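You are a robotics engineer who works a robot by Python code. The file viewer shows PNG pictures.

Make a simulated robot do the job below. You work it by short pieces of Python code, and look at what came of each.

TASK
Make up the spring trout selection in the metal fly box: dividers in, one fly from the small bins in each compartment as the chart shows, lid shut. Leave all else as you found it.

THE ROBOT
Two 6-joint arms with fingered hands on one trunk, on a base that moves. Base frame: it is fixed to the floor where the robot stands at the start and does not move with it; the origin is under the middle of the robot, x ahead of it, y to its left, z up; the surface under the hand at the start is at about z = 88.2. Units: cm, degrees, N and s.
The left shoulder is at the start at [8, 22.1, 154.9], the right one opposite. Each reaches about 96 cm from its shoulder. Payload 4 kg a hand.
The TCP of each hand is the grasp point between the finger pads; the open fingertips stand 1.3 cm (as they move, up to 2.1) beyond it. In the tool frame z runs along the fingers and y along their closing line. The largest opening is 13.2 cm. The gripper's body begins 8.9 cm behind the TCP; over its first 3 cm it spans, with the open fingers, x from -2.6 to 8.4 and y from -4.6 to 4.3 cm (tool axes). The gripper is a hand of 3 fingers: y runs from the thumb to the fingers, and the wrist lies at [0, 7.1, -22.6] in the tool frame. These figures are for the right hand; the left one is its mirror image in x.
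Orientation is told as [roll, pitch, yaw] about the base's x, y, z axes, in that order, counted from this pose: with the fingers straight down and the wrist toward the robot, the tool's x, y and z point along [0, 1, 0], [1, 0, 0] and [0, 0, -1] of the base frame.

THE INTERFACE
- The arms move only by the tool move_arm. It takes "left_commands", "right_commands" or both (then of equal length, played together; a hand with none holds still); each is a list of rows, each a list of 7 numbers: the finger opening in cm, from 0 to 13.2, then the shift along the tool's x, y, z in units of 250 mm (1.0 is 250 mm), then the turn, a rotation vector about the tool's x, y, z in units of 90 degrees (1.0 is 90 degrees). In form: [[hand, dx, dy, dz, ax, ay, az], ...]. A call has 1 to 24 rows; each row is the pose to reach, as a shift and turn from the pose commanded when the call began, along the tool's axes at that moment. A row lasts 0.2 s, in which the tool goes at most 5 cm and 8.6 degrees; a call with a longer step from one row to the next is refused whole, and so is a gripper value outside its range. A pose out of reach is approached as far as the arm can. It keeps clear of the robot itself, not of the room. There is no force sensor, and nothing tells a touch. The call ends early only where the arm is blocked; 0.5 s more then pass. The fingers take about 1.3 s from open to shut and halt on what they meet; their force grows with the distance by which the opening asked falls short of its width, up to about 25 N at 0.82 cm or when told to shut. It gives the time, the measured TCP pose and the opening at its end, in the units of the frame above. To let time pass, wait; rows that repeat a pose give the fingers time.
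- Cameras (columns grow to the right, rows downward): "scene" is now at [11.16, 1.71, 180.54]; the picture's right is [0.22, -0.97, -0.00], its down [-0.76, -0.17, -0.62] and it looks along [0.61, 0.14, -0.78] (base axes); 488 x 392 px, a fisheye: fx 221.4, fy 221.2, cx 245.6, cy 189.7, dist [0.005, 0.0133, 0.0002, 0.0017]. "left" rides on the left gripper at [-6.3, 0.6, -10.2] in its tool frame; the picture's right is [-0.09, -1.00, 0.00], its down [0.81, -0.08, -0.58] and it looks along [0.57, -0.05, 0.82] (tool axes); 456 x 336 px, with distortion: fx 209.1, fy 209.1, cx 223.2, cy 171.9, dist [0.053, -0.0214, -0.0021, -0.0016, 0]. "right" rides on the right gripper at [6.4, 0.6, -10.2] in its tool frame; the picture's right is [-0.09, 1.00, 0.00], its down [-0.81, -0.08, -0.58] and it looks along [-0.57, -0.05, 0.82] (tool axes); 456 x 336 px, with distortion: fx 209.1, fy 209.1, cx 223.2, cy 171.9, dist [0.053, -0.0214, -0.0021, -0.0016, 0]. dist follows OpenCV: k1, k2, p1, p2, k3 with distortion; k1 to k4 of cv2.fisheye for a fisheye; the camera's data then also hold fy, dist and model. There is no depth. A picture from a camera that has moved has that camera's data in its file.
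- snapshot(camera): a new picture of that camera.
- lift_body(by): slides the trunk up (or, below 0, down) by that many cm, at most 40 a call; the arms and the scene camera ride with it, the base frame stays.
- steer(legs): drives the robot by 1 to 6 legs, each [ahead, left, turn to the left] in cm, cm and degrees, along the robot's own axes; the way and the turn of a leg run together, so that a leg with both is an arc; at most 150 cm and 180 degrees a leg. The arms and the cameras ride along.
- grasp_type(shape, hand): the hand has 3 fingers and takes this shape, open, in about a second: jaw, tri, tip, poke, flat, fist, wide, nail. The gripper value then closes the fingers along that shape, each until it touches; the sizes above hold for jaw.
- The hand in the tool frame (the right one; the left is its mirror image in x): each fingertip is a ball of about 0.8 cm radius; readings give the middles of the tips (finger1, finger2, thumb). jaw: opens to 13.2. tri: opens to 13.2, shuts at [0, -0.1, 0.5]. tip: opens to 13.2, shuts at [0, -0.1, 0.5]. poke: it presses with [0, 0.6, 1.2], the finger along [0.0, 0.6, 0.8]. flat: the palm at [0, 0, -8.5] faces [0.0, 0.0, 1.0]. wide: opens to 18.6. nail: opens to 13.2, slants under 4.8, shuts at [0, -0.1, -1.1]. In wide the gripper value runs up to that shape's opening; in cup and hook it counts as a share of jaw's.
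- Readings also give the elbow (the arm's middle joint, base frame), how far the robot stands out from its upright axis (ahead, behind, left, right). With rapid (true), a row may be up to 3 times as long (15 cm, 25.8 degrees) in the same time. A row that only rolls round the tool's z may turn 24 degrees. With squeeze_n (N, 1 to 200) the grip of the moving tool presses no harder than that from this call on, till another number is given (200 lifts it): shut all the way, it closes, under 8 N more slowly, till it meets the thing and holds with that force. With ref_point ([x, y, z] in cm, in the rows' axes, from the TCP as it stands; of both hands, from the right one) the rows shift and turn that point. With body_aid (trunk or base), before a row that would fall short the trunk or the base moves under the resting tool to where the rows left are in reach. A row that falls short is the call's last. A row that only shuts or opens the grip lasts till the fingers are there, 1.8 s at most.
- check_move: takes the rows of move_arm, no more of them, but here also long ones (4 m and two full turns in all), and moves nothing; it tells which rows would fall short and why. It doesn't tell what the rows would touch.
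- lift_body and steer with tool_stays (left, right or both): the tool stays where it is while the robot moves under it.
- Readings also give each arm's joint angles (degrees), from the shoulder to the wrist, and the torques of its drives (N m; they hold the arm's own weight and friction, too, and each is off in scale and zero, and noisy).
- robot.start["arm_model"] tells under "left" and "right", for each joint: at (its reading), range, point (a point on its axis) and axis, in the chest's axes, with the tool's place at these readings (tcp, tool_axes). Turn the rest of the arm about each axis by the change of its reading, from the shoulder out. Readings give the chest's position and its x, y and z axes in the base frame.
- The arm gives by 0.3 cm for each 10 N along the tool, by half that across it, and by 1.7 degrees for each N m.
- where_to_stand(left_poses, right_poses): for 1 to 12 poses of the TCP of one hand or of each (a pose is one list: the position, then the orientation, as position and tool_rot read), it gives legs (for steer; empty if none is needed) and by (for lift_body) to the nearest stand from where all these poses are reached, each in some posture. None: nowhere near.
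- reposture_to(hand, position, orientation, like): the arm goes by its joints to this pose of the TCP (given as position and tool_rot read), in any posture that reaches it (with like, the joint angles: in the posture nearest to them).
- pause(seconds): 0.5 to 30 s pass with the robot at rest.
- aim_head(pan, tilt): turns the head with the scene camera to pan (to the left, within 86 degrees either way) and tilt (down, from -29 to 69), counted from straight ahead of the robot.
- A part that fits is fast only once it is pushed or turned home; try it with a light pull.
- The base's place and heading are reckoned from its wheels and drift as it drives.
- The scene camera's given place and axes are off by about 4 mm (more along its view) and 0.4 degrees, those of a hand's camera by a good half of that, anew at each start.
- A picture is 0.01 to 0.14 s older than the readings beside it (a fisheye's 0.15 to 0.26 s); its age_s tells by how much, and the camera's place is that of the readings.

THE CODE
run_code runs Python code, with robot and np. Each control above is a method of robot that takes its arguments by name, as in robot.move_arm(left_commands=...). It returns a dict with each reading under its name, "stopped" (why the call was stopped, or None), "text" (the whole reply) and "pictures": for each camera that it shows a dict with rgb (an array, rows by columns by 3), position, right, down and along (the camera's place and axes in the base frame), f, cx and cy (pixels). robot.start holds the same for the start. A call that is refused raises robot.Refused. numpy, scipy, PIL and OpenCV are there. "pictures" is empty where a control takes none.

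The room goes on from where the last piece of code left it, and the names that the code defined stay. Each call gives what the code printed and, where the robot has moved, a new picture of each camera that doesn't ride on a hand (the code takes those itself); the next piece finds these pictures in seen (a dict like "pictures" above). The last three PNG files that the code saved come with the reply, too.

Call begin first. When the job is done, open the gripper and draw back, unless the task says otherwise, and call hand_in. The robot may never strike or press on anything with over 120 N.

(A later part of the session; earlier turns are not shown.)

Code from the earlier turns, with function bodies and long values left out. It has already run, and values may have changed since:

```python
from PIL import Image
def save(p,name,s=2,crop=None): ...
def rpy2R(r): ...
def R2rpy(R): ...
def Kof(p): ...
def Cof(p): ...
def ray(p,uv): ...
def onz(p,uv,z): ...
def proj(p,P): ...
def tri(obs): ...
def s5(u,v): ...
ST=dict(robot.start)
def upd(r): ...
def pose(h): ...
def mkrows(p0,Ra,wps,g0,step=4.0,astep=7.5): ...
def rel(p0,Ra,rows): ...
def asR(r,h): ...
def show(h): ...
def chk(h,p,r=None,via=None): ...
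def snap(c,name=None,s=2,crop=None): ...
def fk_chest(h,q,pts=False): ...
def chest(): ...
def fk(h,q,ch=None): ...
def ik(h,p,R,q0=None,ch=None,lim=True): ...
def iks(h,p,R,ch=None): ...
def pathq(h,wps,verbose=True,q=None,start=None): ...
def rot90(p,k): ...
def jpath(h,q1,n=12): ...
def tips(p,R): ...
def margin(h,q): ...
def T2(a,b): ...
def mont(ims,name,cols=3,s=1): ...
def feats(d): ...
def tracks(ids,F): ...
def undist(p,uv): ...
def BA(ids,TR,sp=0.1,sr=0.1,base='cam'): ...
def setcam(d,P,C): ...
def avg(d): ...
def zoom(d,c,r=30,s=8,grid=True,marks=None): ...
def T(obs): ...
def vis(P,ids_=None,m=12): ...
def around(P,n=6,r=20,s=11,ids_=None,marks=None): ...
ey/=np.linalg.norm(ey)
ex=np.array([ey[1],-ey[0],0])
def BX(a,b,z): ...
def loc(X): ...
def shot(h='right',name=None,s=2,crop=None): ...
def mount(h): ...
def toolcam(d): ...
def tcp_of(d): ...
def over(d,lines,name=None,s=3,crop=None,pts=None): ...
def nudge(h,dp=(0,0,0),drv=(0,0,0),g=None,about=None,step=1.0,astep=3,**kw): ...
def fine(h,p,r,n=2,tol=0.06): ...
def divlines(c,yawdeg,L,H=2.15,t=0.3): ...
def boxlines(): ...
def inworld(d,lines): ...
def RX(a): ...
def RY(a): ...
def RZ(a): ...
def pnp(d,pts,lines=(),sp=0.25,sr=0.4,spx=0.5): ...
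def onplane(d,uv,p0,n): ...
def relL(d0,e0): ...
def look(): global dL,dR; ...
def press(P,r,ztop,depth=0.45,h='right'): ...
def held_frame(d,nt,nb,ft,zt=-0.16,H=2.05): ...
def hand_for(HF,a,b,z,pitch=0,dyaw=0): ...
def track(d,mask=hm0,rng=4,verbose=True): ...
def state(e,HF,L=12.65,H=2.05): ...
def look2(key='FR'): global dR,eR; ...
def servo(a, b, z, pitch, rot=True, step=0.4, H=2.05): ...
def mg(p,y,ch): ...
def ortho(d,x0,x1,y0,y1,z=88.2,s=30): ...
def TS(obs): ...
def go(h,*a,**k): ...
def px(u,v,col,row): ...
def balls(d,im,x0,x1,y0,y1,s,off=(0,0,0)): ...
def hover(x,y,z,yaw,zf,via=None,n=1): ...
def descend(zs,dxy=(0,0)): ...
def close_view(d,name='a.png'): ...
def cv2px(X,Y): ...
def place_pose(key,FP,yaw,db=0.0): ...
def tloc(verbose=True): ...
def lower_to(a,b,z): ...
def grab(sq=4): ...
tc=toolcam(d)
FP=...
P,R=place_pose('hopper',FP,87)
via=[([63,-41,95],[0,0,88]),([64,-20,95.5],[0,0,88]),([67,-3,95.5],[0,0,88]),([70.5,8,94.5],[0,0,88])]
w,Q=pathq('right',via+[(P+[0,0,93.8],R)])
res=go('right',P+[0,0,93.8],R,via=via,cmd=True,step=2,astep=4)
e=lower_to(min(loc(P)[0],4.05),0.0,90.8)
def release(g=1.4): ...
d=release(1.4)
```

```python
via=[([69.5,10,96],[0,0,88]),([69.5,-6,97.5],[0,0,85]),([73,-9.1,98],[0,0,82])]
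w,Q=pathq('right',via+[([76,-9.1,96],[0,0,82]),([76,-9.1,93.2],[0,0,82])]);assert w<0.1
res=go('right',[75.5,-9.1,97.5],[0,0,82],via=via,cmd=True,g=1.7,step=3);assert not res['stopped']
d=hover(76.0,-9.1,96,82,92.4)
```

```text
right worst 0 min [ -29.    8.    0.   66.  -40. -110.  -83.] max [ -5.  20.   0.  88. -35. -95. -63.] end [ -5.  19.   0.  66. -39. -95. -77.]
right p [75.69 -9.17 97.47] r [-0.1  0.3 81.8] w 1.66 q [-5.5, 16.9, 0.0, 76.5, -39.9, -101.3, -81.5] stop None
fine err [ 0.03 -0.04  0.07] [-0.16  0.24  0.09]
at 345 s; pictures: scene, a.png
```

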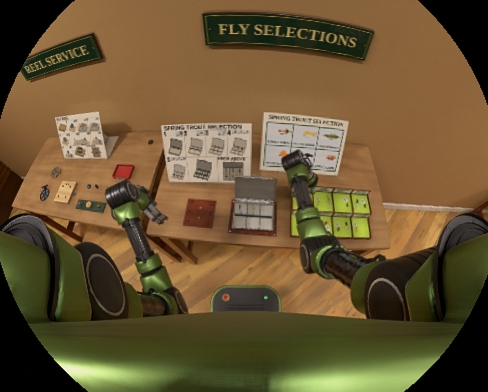

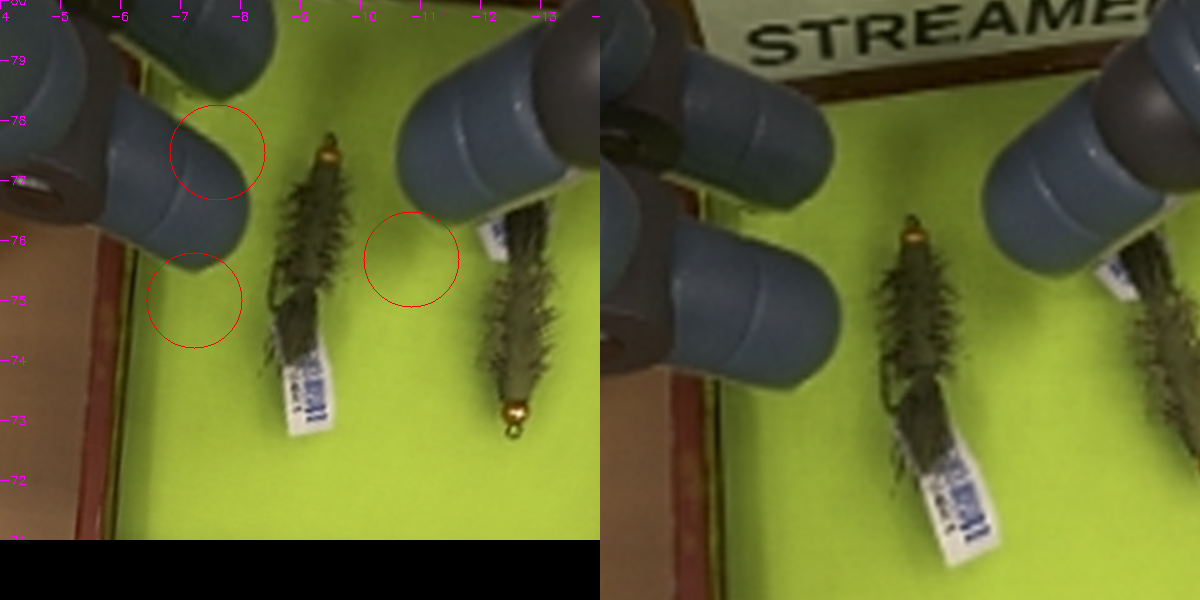

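```python
d=descend([94.5,93.7,93.25],dxy=(-0.25,-0.1));close_view(d,'c.png')
d=grab()
```

```text
94.5 [75.71 -9.04 94.61] [13.08  7.6  -0.07] [[1.22, 1.66, 0.46], [-1.27, 1.63, 0.47], [0.04, -1.83, 0.46]]
93.7 [75.62 -9.14 93.83] [13.35  8.21 -0.06] [[1.22, 1.66, 0.46], [-1.27, 1.63, 0.47], [0.04, -1.83, 0.46]]
93.25 [75.72 -9.11 93.26] [12.85  8.29 -0.04] [[1.22, 1.66, 0.46], [-1.27, 1.63, 0.47], [0.04, -1.83, 0.46]]
[[1.2, 1.2, 0.57], [-1.17, 1.24, 0.58], [-0.01, -1.36, 0.41]] 0.7
[[1.2, 1.2, 0.57], [-1.17, 1.24, 0.58], [-0.01, -1.36, 0.41]] 0.71
at 352 s; pictures: scene, c.png, b.png, a.png
```

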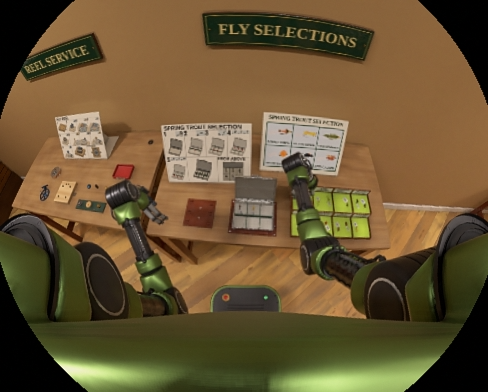

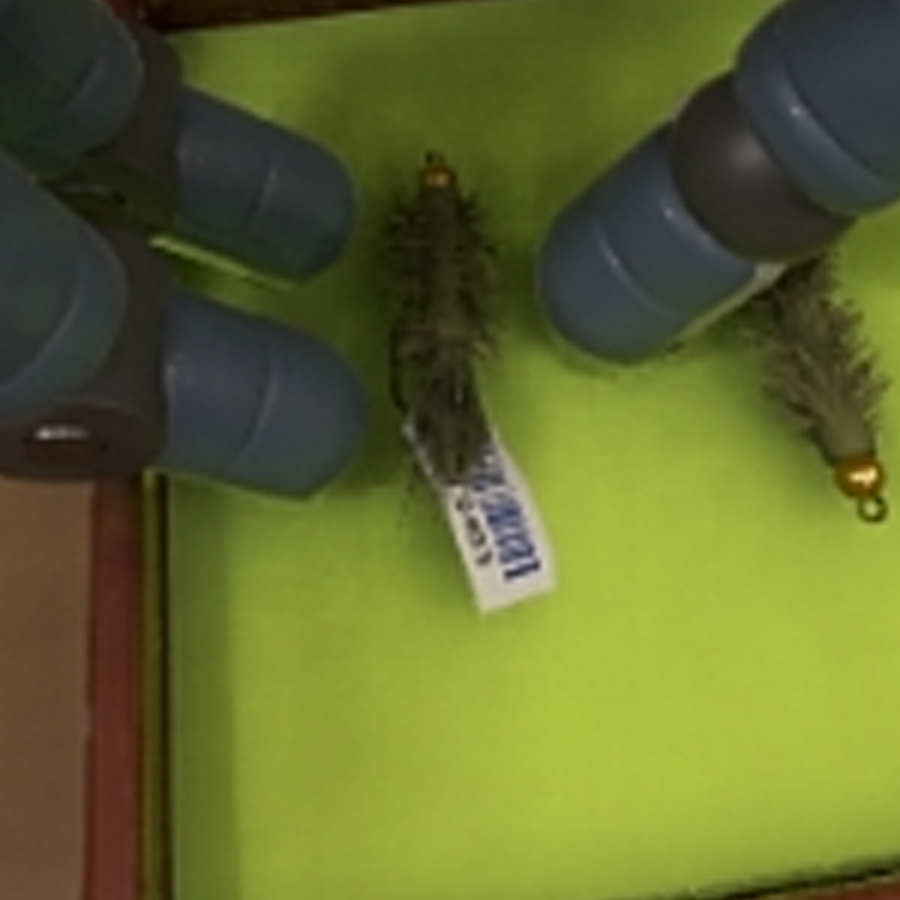

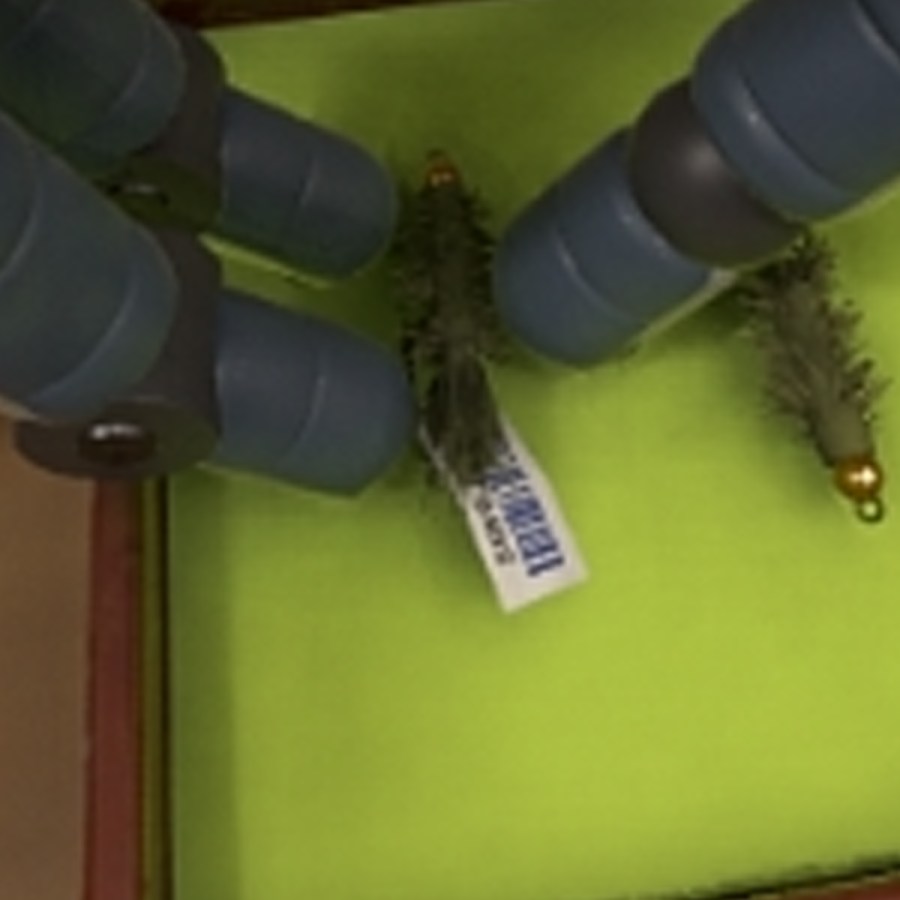

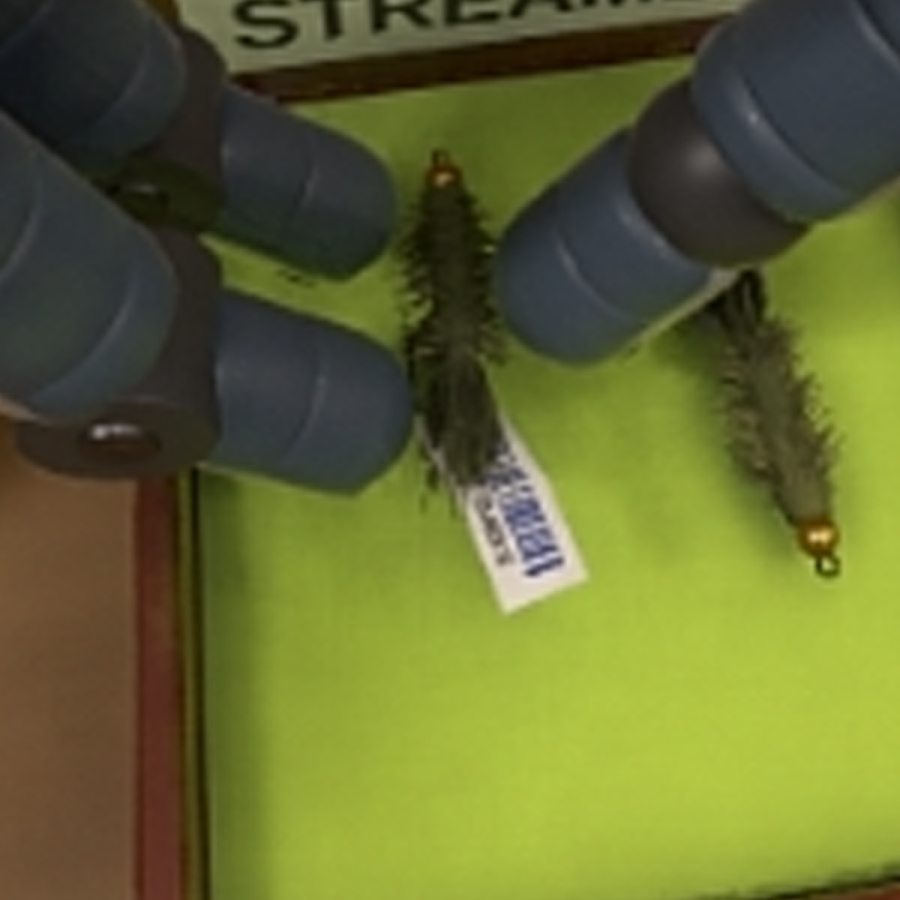

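```python
tc=toolcam(d)
FP=np.array([onz(tc,cv2px(440,150),0.9)[0],onz(tc,cv2px(508,614),0.3)[0],onz(tc,cv2px(588,577),1.3)[0],onz(tc,cv2px(425,505),0.3)[0]]);print(FP)
P,R=place_pose('olive',FP,87,db=0.25)
via=[([75,-9.2,96.5],[0,0,82]),([69.5,-8,96.5],[0,0,85]),([69.5,4,95],[0,0,87])]
w,Q=pathq('right',via+[(P+[0,0,93.8],R)]);assert w<0.1
res=go('right',P+[0,0,93.8],R,via=via,cmd=True,step=2,astep=4);assert not res['stopped']
upd(robot.pause(seconds=0.5))
e=lower_to(min(loc(P)[0],4.05),-5.6,90.9);close_view(e)
```

```text
[[-2.154 -0.11   0.9  ]
 [ 3.163 -0.247  0.3  ]
 [ 2.621 -1.102  1.3  ]
 [ 2.162  0.382  0.3  ]]
tcp local 3.78 -5.65 fly a 0.62 5.94 b -6.82 -5.33
right worst 0 min [ -24.    7.    0.   69.  -40. -107.  -84.] max [  -5.   18.    0.   88.  -36. -100.  -67.] end [ -24.   18.    0.   69.  -36. -104.  -67.]
right p [72.16  6.18 93.64] r [-0.3 -0.2 86.6] w 0.71 q [-24.1, 17.5, 0.0, 69.3, -36.1, -104.3, -66.0] stop None
track [0, 6, 16] [-0.   -0.04  0.03 -0.01 -0.    0.01] rms 0.1
tcp [ 4.03 -5.39 93.54] fly a 0.87 6.19 b -6.54 -5.05
track [0, 0, 15] [-0. -0.  0. -0.  0.  0.] rms 0.1
tcp [ 3.58 -5.67 92.41] fly a 0.43 5.74 b -6.82 -5.33
track [0, 0, 14] [-0.   -0.03  0.01 -0.01  0.    0.  ] rms 0.13
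tcp [ 3.92 -5.5  91.02] fly a 0.77 6.08 b -6.66 -5.17
[[1.2, 1.2, 0.57], [-1.17, 1.24, 0.58], [-0.01, -1.36, 0.41]] [-0.83, 12.08, 0.29, 8.39, 0.01, -0.29, 0.17]
at 359 s; pictures: scene, a.png
```

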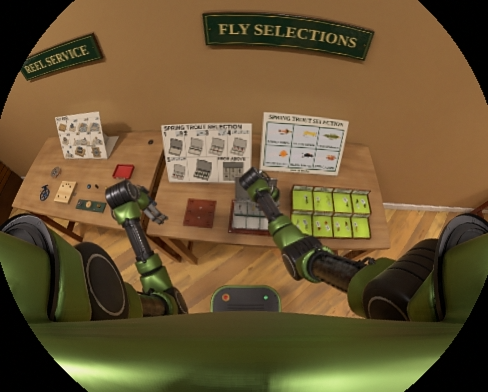

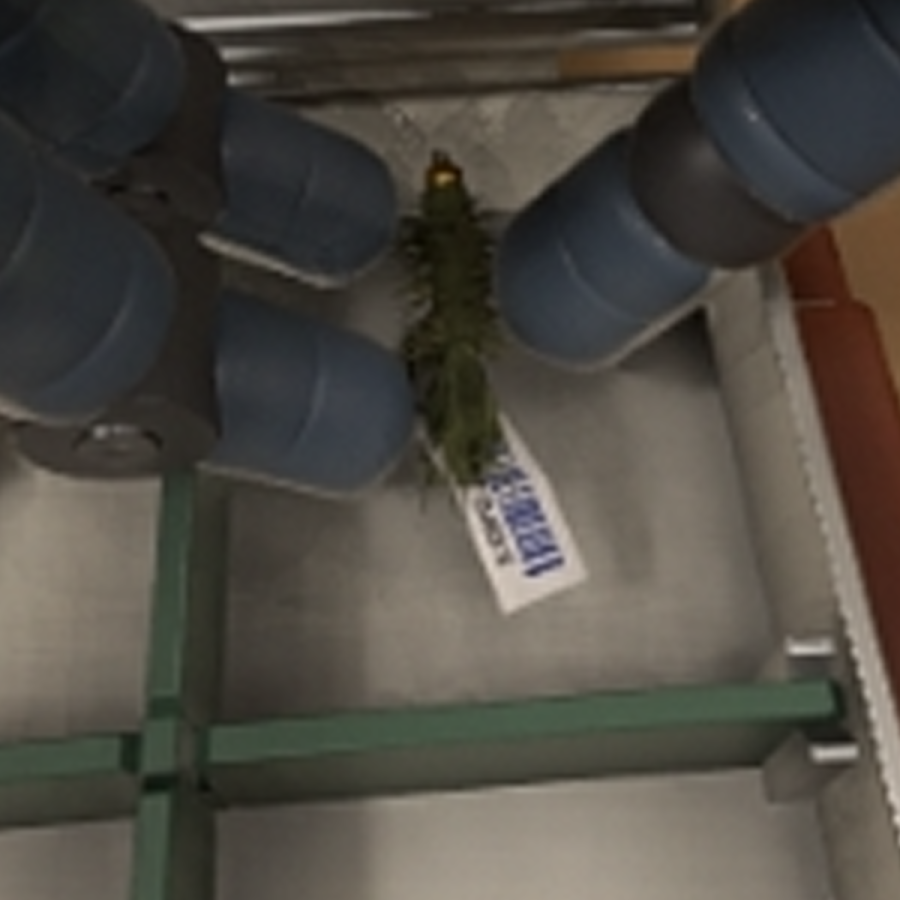

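```python
nudge('right',-0.08*ex-0.08*ey+[0,0,-0.25],quiet=True)
d=release(1.5);Image.open('a.png').save('b.png')
via=[([67,5,95],[0,0,88]),([64.5,-10,95.5],[0,0,88])]
w,Q=pathq('right',via+[([64.5,-21.8,93],[0,0,88])]);assert w<0.1
res=go('right',[64.5,-21.8,94],[0,0,88],via=via,cmd=True,g=2.2,step=3);assert not res['stopped']
d=hover(64.7,-21.8,92.5,88,88.9)
```

```text
[[1.18, 1.68, 0.6], [-1.08, 1.75, 0.58], [0.05, -1.74, 0.43]]
right worst 0 min [ -25.   -2.    0.   76.  -40. -109.  -98.] max [ 12.  13.   0.  96. -37. -84. -68.] end [ 12.  -0.   0.  90. -40. -84. -98.]
right p [ 64.61 -21.75  93.93] r [-0.2 -0.2 87.7] w 2.08 q [12.2, -0.7, 0.0, 92.7, -39.3, -85.0, -98.6] stop None
fine err [-0.05 -0.06  0.02] [ 0.35  0.23 -0.15]
at 370 s; pictures: scene, b.png, a.png
```

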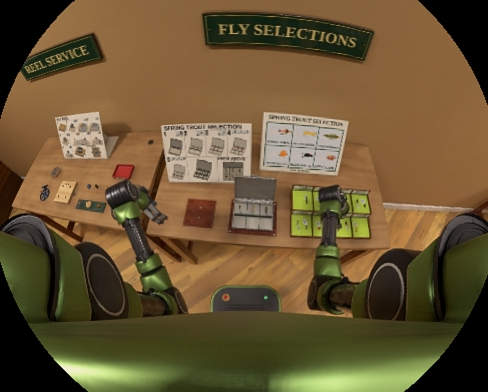

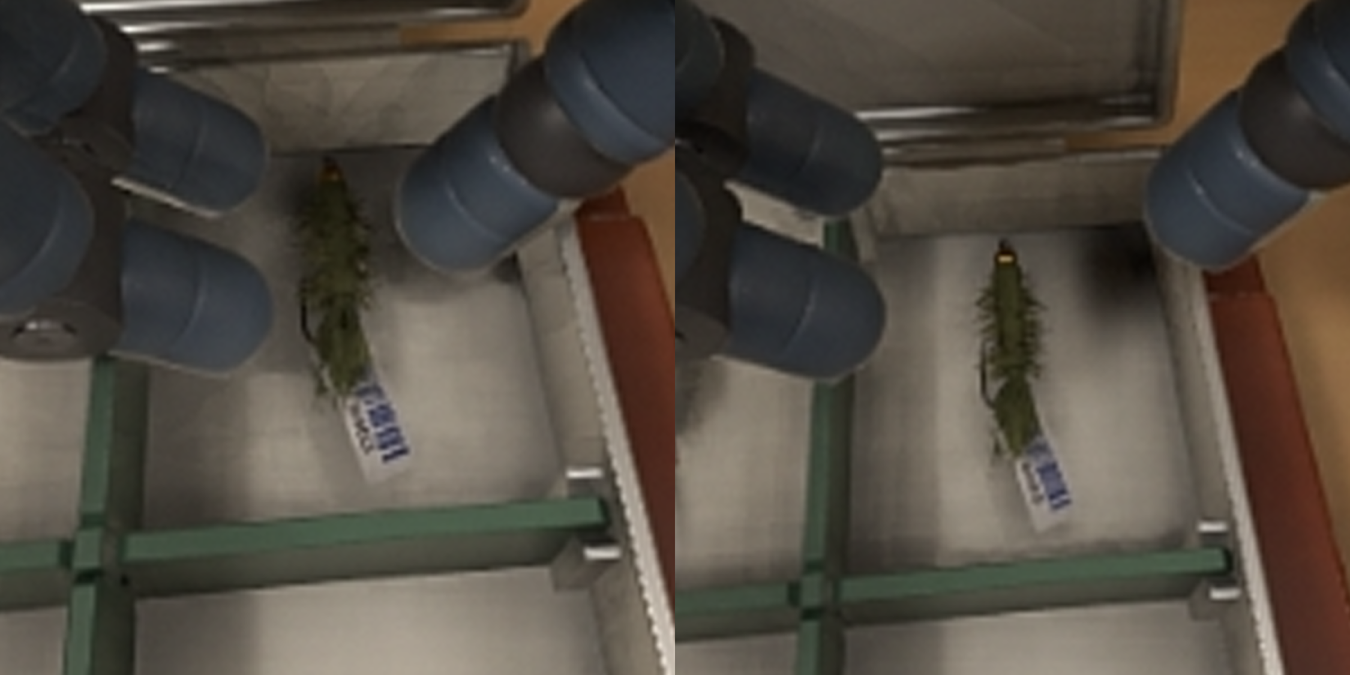

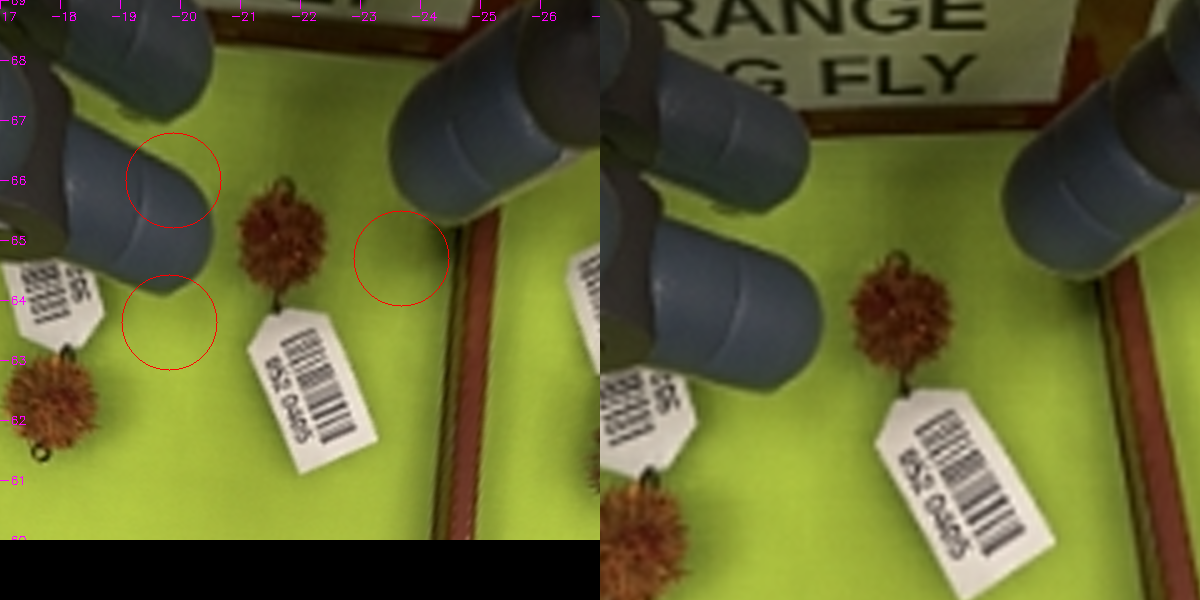

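```python
go('right',g=1.8,cmd=True,quiet=True)
d=descend([90.8,90.2],dxy=(0.15,0.2))
d=descend([89.7],dxy=(0,0.3));close_view(d,'c.png')
d=grab()
```

```text
90.8 [ 64.86 -21.62  90.8 ] [7.44 7.75 0.11] [[1.19, 1.74, 0.6], [-1.21, 1.64, 0.62], [0.05, -1.81, 0.37]]
90.2 [ 64.96 -21.62  90.15] [6.82 8.24 0.07] [[1.19, 1.74, 0.6], [-1.21, 1.64, 0.62], [0.05, -1.81, 0.37]]
89.7 [ 64.86 -21.34  89.81] [6.53 8.19 0.07] [[1.19, 1.74, 0.6], [-1.21, 1.64, 0.62], [0.05, -1.81, 0.37]]
[[1.15, 1.11, 0.43], [-1.18, 0.84, 0.63], [0.04, -1.18, 0.5]] 0.22
[[1.15, 1.11, 0.43], [-1.18, 0.84, 0.63], [0.04, -1.18, 0.5]] 0.22
at 378 s; pictures: scene, c.png, b.png, a.png
```

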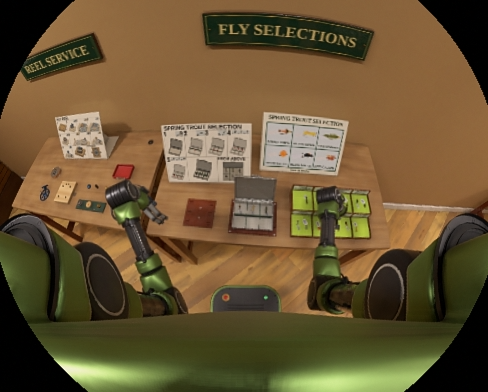

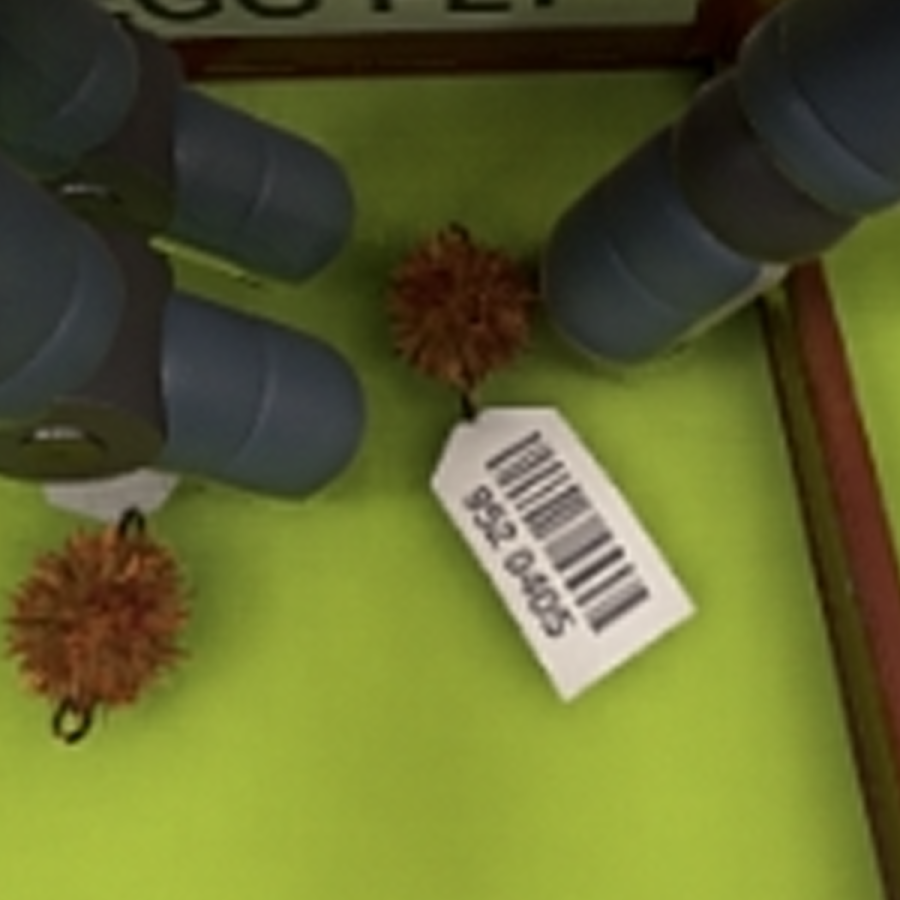

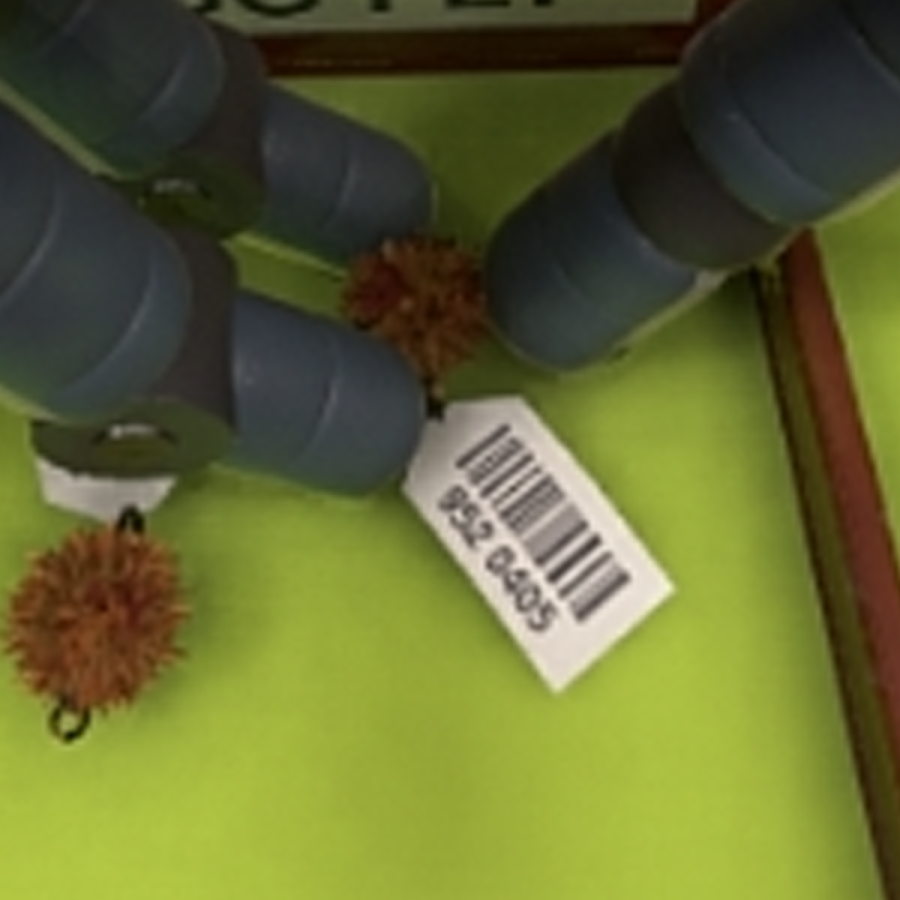

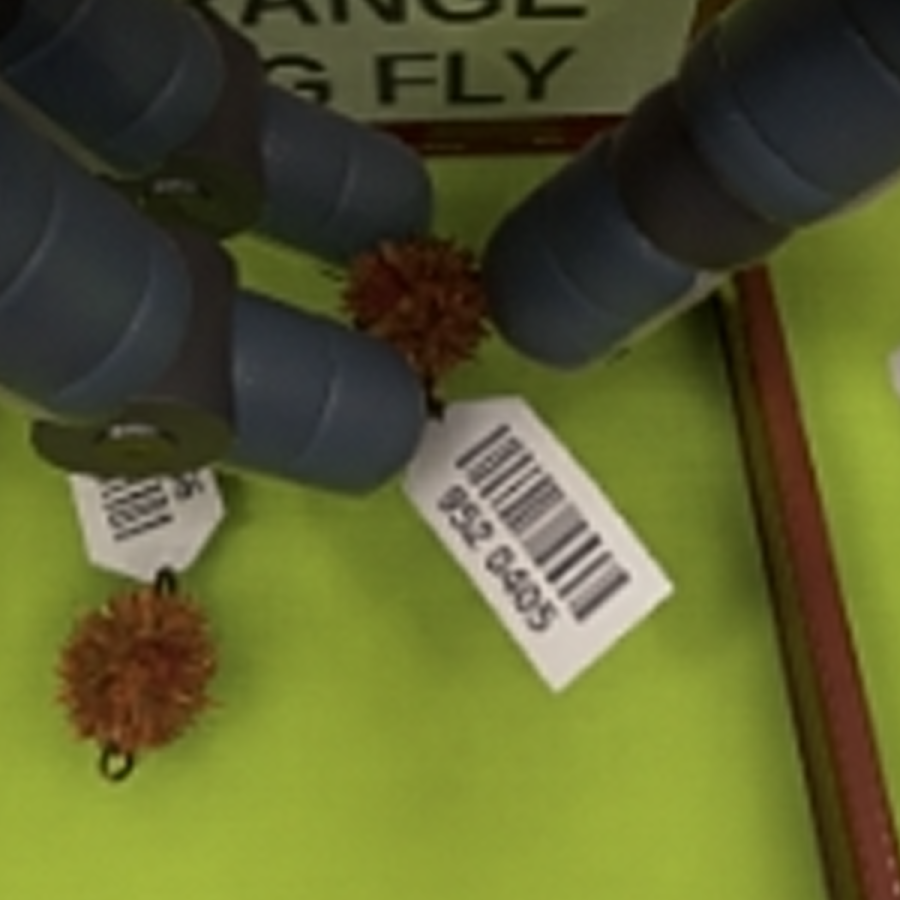

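```python
tc=toolcam(d)
FP=np.array([onz(tc,cv2px(405,225),0.8)[0],onz(tc,cv2px(557,693),0.8)[0],onz(tc,cv2px(675,589),1.1)[0],onz(tc,cv2px(403,483),0.7)[0],onz(tc,cv2px(343,300),0.6)[0]]);print(FP)
P,R=place_pose('egg',FP,90,db=0.0)
P=BX(-2.3,5.9,0)
via=[([64.5,-21.3,94],[0,0,88]),([65,-3,94],[0,0,90]),([66,10,93.6],[0,0,90])]
w,Q=pathq('right',via+[(P+[0,0,93.3],R)]);assert w<0.1
res=go('right',P+[0,0,93.3],R,via=via,cmd=True,step=2,astep=4);assert not res['stopped']
upd(robot.pause(seconds=0.5))
e=lower_to(-2.35,5.9,90.8);close_view(e)
```

```text
[[-1.121  0.355  0.8  ]
 [ 3.709 -0.621  0.8  ]
 [ 2.857 -1.855  1.1  ]
 [ 1.787  0.567  0.7  ]
 [-0.15   1.046  0.6  ]]
tcp local -2.0 5.9 fly a -5.65 -0.91 b 3.82 6.95
right worst 0 min [ -39.   -1.    0.   63.  -40. -109.  -98.] max [ 11.  21.   0.  93. -32. -86. -55.] end [ -39.   21.    0.   63.  -32. -109.  -55.]
right p [66.88 18.05 93.1 ] r [-0.1  0.1 89.6] w 0.23 q [-39.2, 20.6, 0.0, 63.8, -31.8, -109.4, -54.2] stop None
track [26, 10, 5] [-0.03 -0.12 -0.07 -0.02  0.02 -0.02] rms 0.18
tcp [-2.28  5.97 93.07] fly a -5.93 -1.19 b 3.91 7.02
track [25, 12, 2] [ 0.03 -0.13 -0.03 -0.03 -0.   -0.03] rms 0.17
tcp [-2.22  5.88 92.32] fly a -5.87 -1.12 b 3.82 6.93
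track [23, 8, 0] [ 0.07 -0.16 -0.02 -0.04 -0.01 -0.05] rms 0.23
tcp [-2.36  5.94 90.79] fly a -6.01 -1.27 b 3.88 6.99
[[1.15, 1.11, 0.43], [-1.18, 0.84, 0.63], [0.04, -1.18, 0.5]] [-0.77, 13.56, -0.22, 8.29, 0.07, -0.42, 0.13]
at 387 s; pictures: scene, a.png
```

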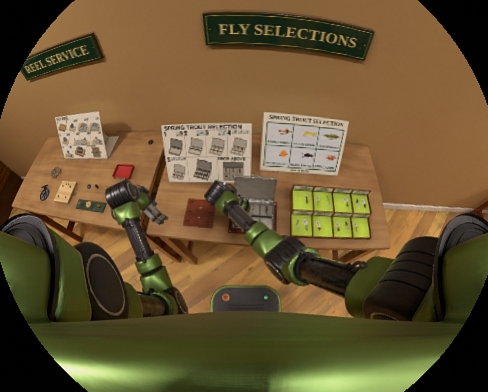

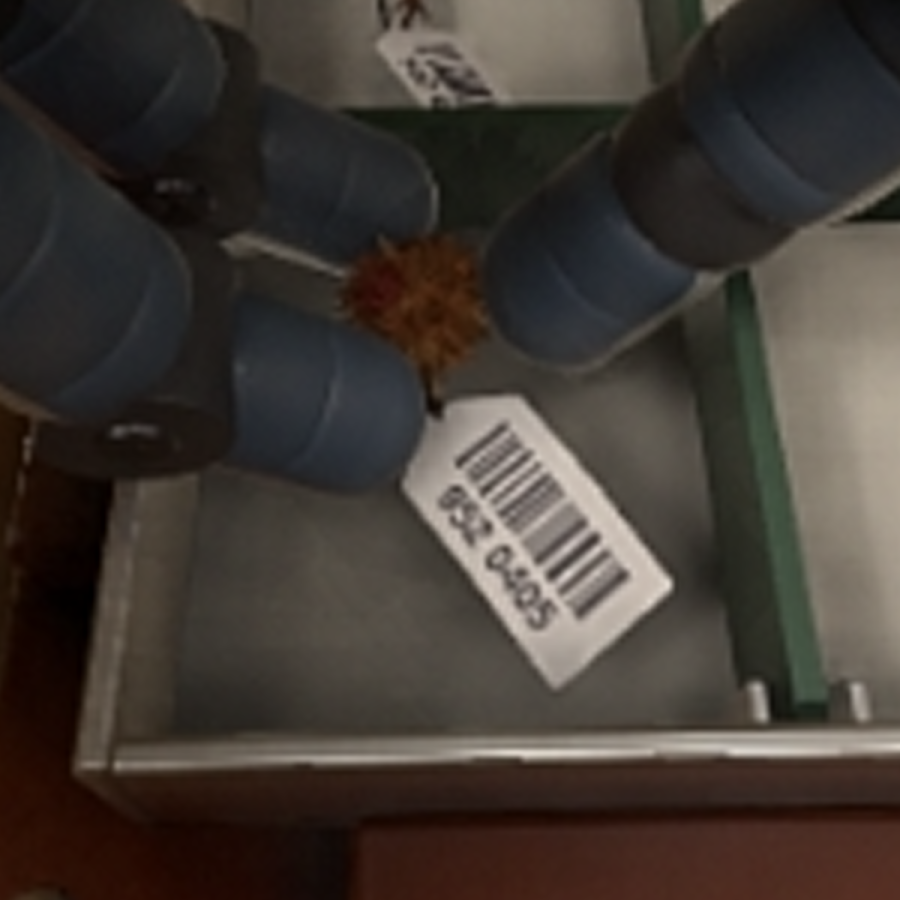

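```python
d=release(1.4)
via=[([66,5,94.5],[0,0,90]),([65,-10,96],[0,0,88]),([67,-33,97],[0,0,85]),([73,-39,97.5],[0,0,83])]
w,Q=pathq('right',via+[([73.9,-39,96],[0,0,83]),([73.9,-39,93.2],[0,0,83])])
```

```text
[[1.26, 1.56, 0.51], [-1.15, 1.58, 0.49], [0.13, -1.67, 0.48]]
right worst 0 min [ -36.   -0.    0.   53.  -40. -110. -109.] max [ 29.  27.   0.  96. -33. -69. -59.] end [  28.   27.    0.   53.  -40.  -69. -100.]
at 392 s; pictures: scene, a.png
```

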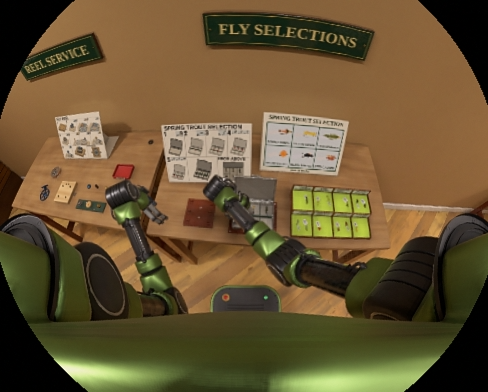

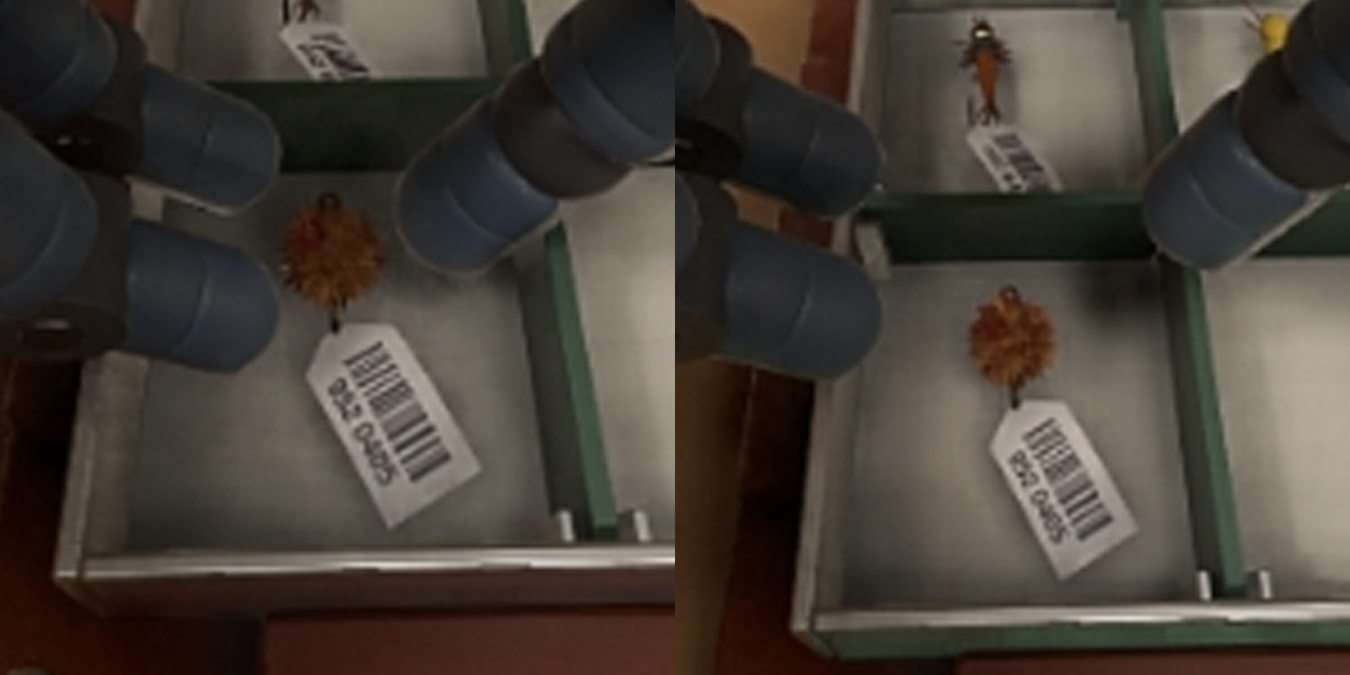

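```python
res=go('right',[73.5,-39,97.3],[0,0,83],via=via,cmd=True,g=1.8,step=3.5);assert not res['stopped']
d=hover(73.9,-39.0,96,83,92.4)
```

```text
right p [ 73.42 -39.02  97.26] r [-0.2  0.1 82.9] w 1.73 q [28.6, 23.5, 0.0, 66.5, -38.0, -76.3, -106.5] stop None
fine err [-0.07 -0.08 -0.04] [0.08 0.17 0.05]
at 400 s; pictures: scene, a.png
```

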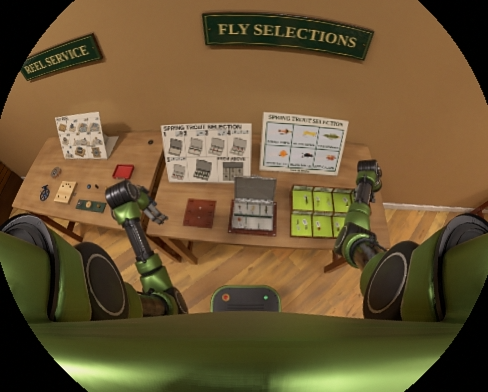

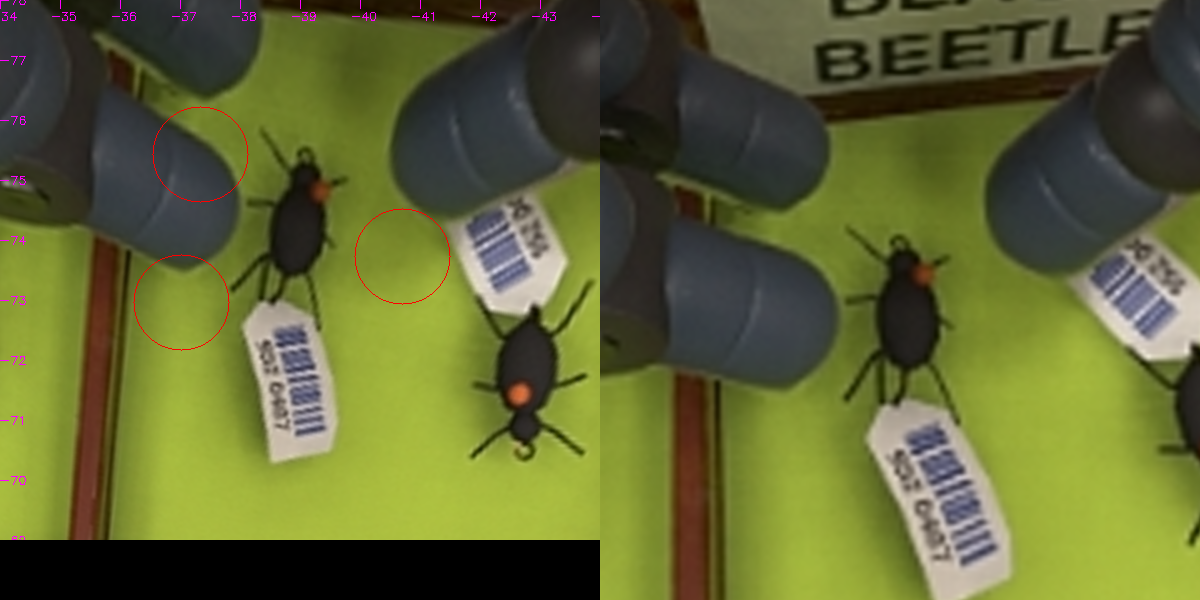

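```python
d=descend([94.5,93.7,93.25],dxy=(0.05,-0.12));close_view(d,'c.png')
d=grab()
```

```text
94.5 [ 74.04 -39.    94.65] [15.59  7.88  0.19] [[1.23, 1.76, 0.48], [-1.25, 1.74, 0.51], [0.02, -1.81, 0.35]]
93.7 [ 73.89 -39.08  93.74] [15.89  8.05  0.15] [[1.23, 1.76, 0.48], [-1.25, 1.74, 0.51], [0.02, -1.81, 0.35]]
93.25 [ 73.84 -38.98  93.27] [15.47  8.2   0.07] [[1.23, 1.76, 0.48], [-1.25, 1.74, 0.51], [0.02, -1.81, 0.35]]
[[1.1, 1.11, 0.62], [-1.18, 1.31, 0.59], [-0.05, -1.31, 0.44]] 0.74
[[1.1, 1.11, 0.62], [-1.18, 1.31, 0.59], [-0.05, -1.31, 0.44]] 0.71
at 407 s; pictures: scene, c.png, b.png, a.png
```

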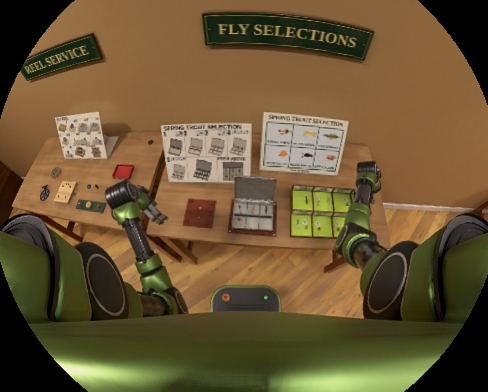

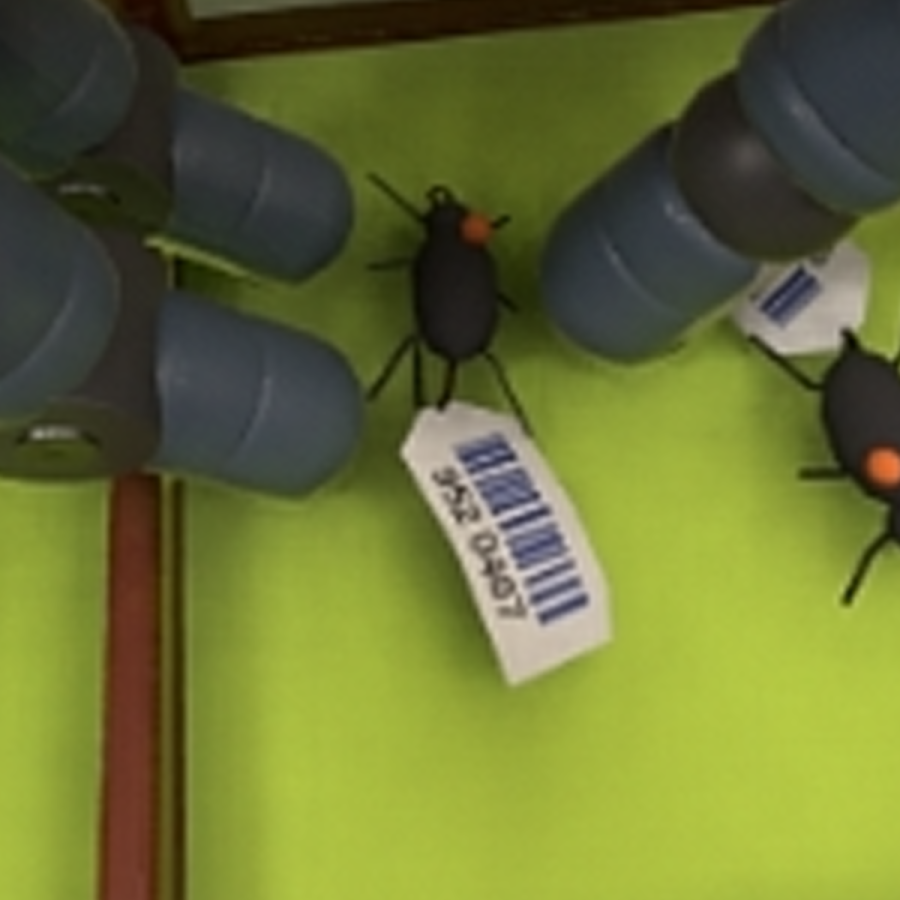

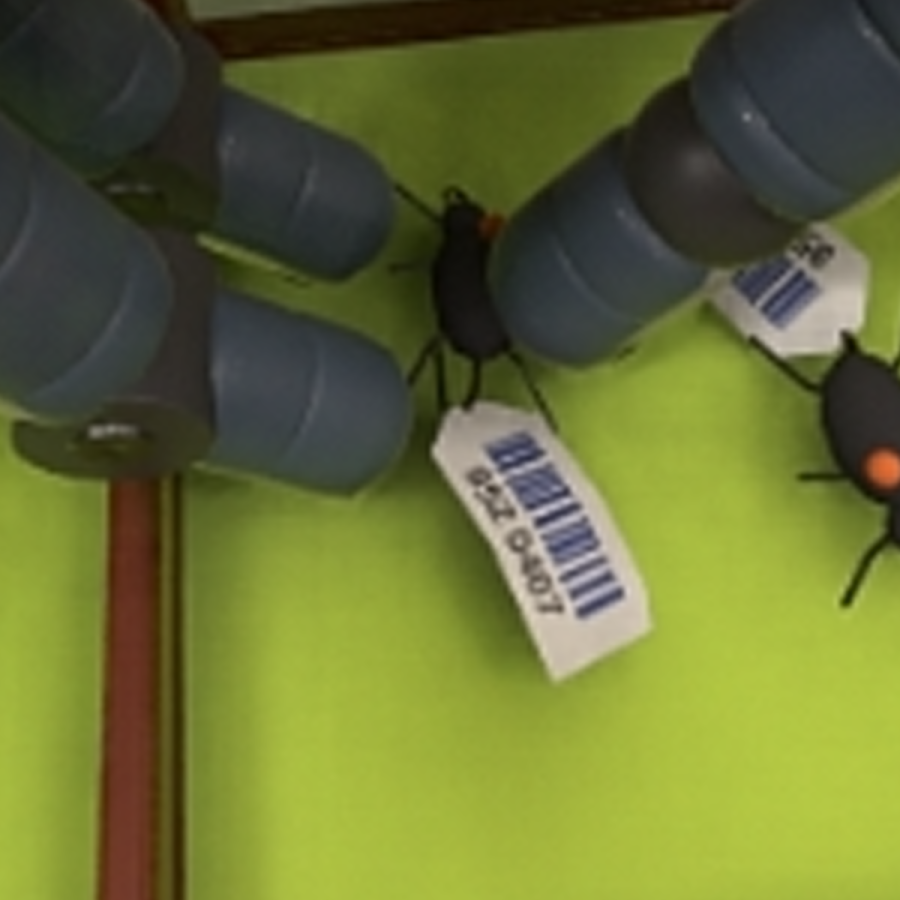

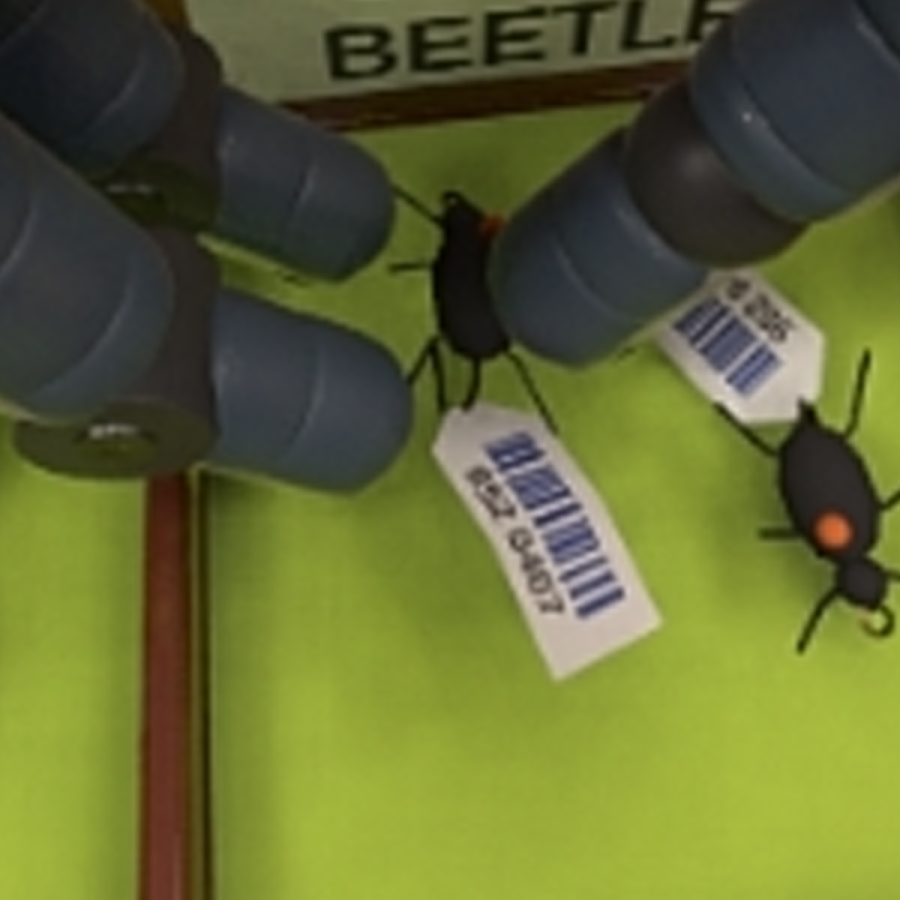

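```python
tc=toolcam(d)
FP=np.array([onz(tc,cv2px(450,190),1.0)[0],onz(tc,cv2px(560,680),0.7)[0],onz(tc,cv2px(662,622),1.5)[0],onz(tc,cv2px(432,452),0.5)[0]]);print(FP)
P,R=place_pose('beetle',FP,88,db=0.1)
via=[([72,-38.5,96.3],[0,0,84]),([66,-33,96],[0,0,86]),([65,-10,95],[0,0,88]),([65.5,3,94],[0,0,88])]
w,Q=pathq('right',via+[(P+[0,0,93.5],R)]);assert w<0.1
res=go('right',P+[0,0,93.5],R,via=via,cmd=True,step=2,astep=4);assert not res['stopped']
upd(robot.pause(seconds=0.5))
e=lower_to(min(loc(P)[0],-2.35),0.1,90.75);close_view(e)
```

```text
[[-1.665 -0.18   1.   ]
 [ 3.631 -0.651  0.7  ]
 [ 3.031 -1.754  1.5  ]
 [ 1.592  0.276  0.5  ]]
tcp local -2.32 0.1 fly a -5.91 -0.65 b -1.79 0.31
right worst 0 min [ -34.   -0.    0.   67.  -40. -110. -110.] max [ 29.  22.   0.  94. -34. -75. -60.] end [ -34.   14.    0.   73.  -34. -110.  -60.]
right p [66.52 12.47 93.27] r [-0.2  0.2 88. ] w 0.68 q [-34.0, 14.2, 0.0, 73.4, -33.9, -110.1, -59.2] stop None
track [30, 12, 18] [ 0.05 -0.15 -0.   -0.06 -0.01 -0.04] rms 0.2
tcp [-2.19  0.24 93.27] fly a -5.79 -0.52 b -1.65 0.45
track [30, 10, 17] [-0.04 -0.13 -0.06 -0.05  0.03 -0.04] rms 0.21
tcp [-2.37  0.1  92.35] fly a -5.97 -0.7 b -1.79 0.3
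track [30, 5, 15] [-0.1  -0.09 -0.05 -0.03  0.03 -0.06] rms 0.21
tcp [-2.29  0.07 90.78] fly a -5.88 -0.61 b -1.82 0.27
[[1.25, 1.38, 0.47], [-1.19, 1.29, 0.62], [-0.05, -1.31, 0.44]] [-1.44, 11.34, 0.33, 7.44, 0.01, -0.47, 0.25]
at 418 s; pictures: scene, a.png
```

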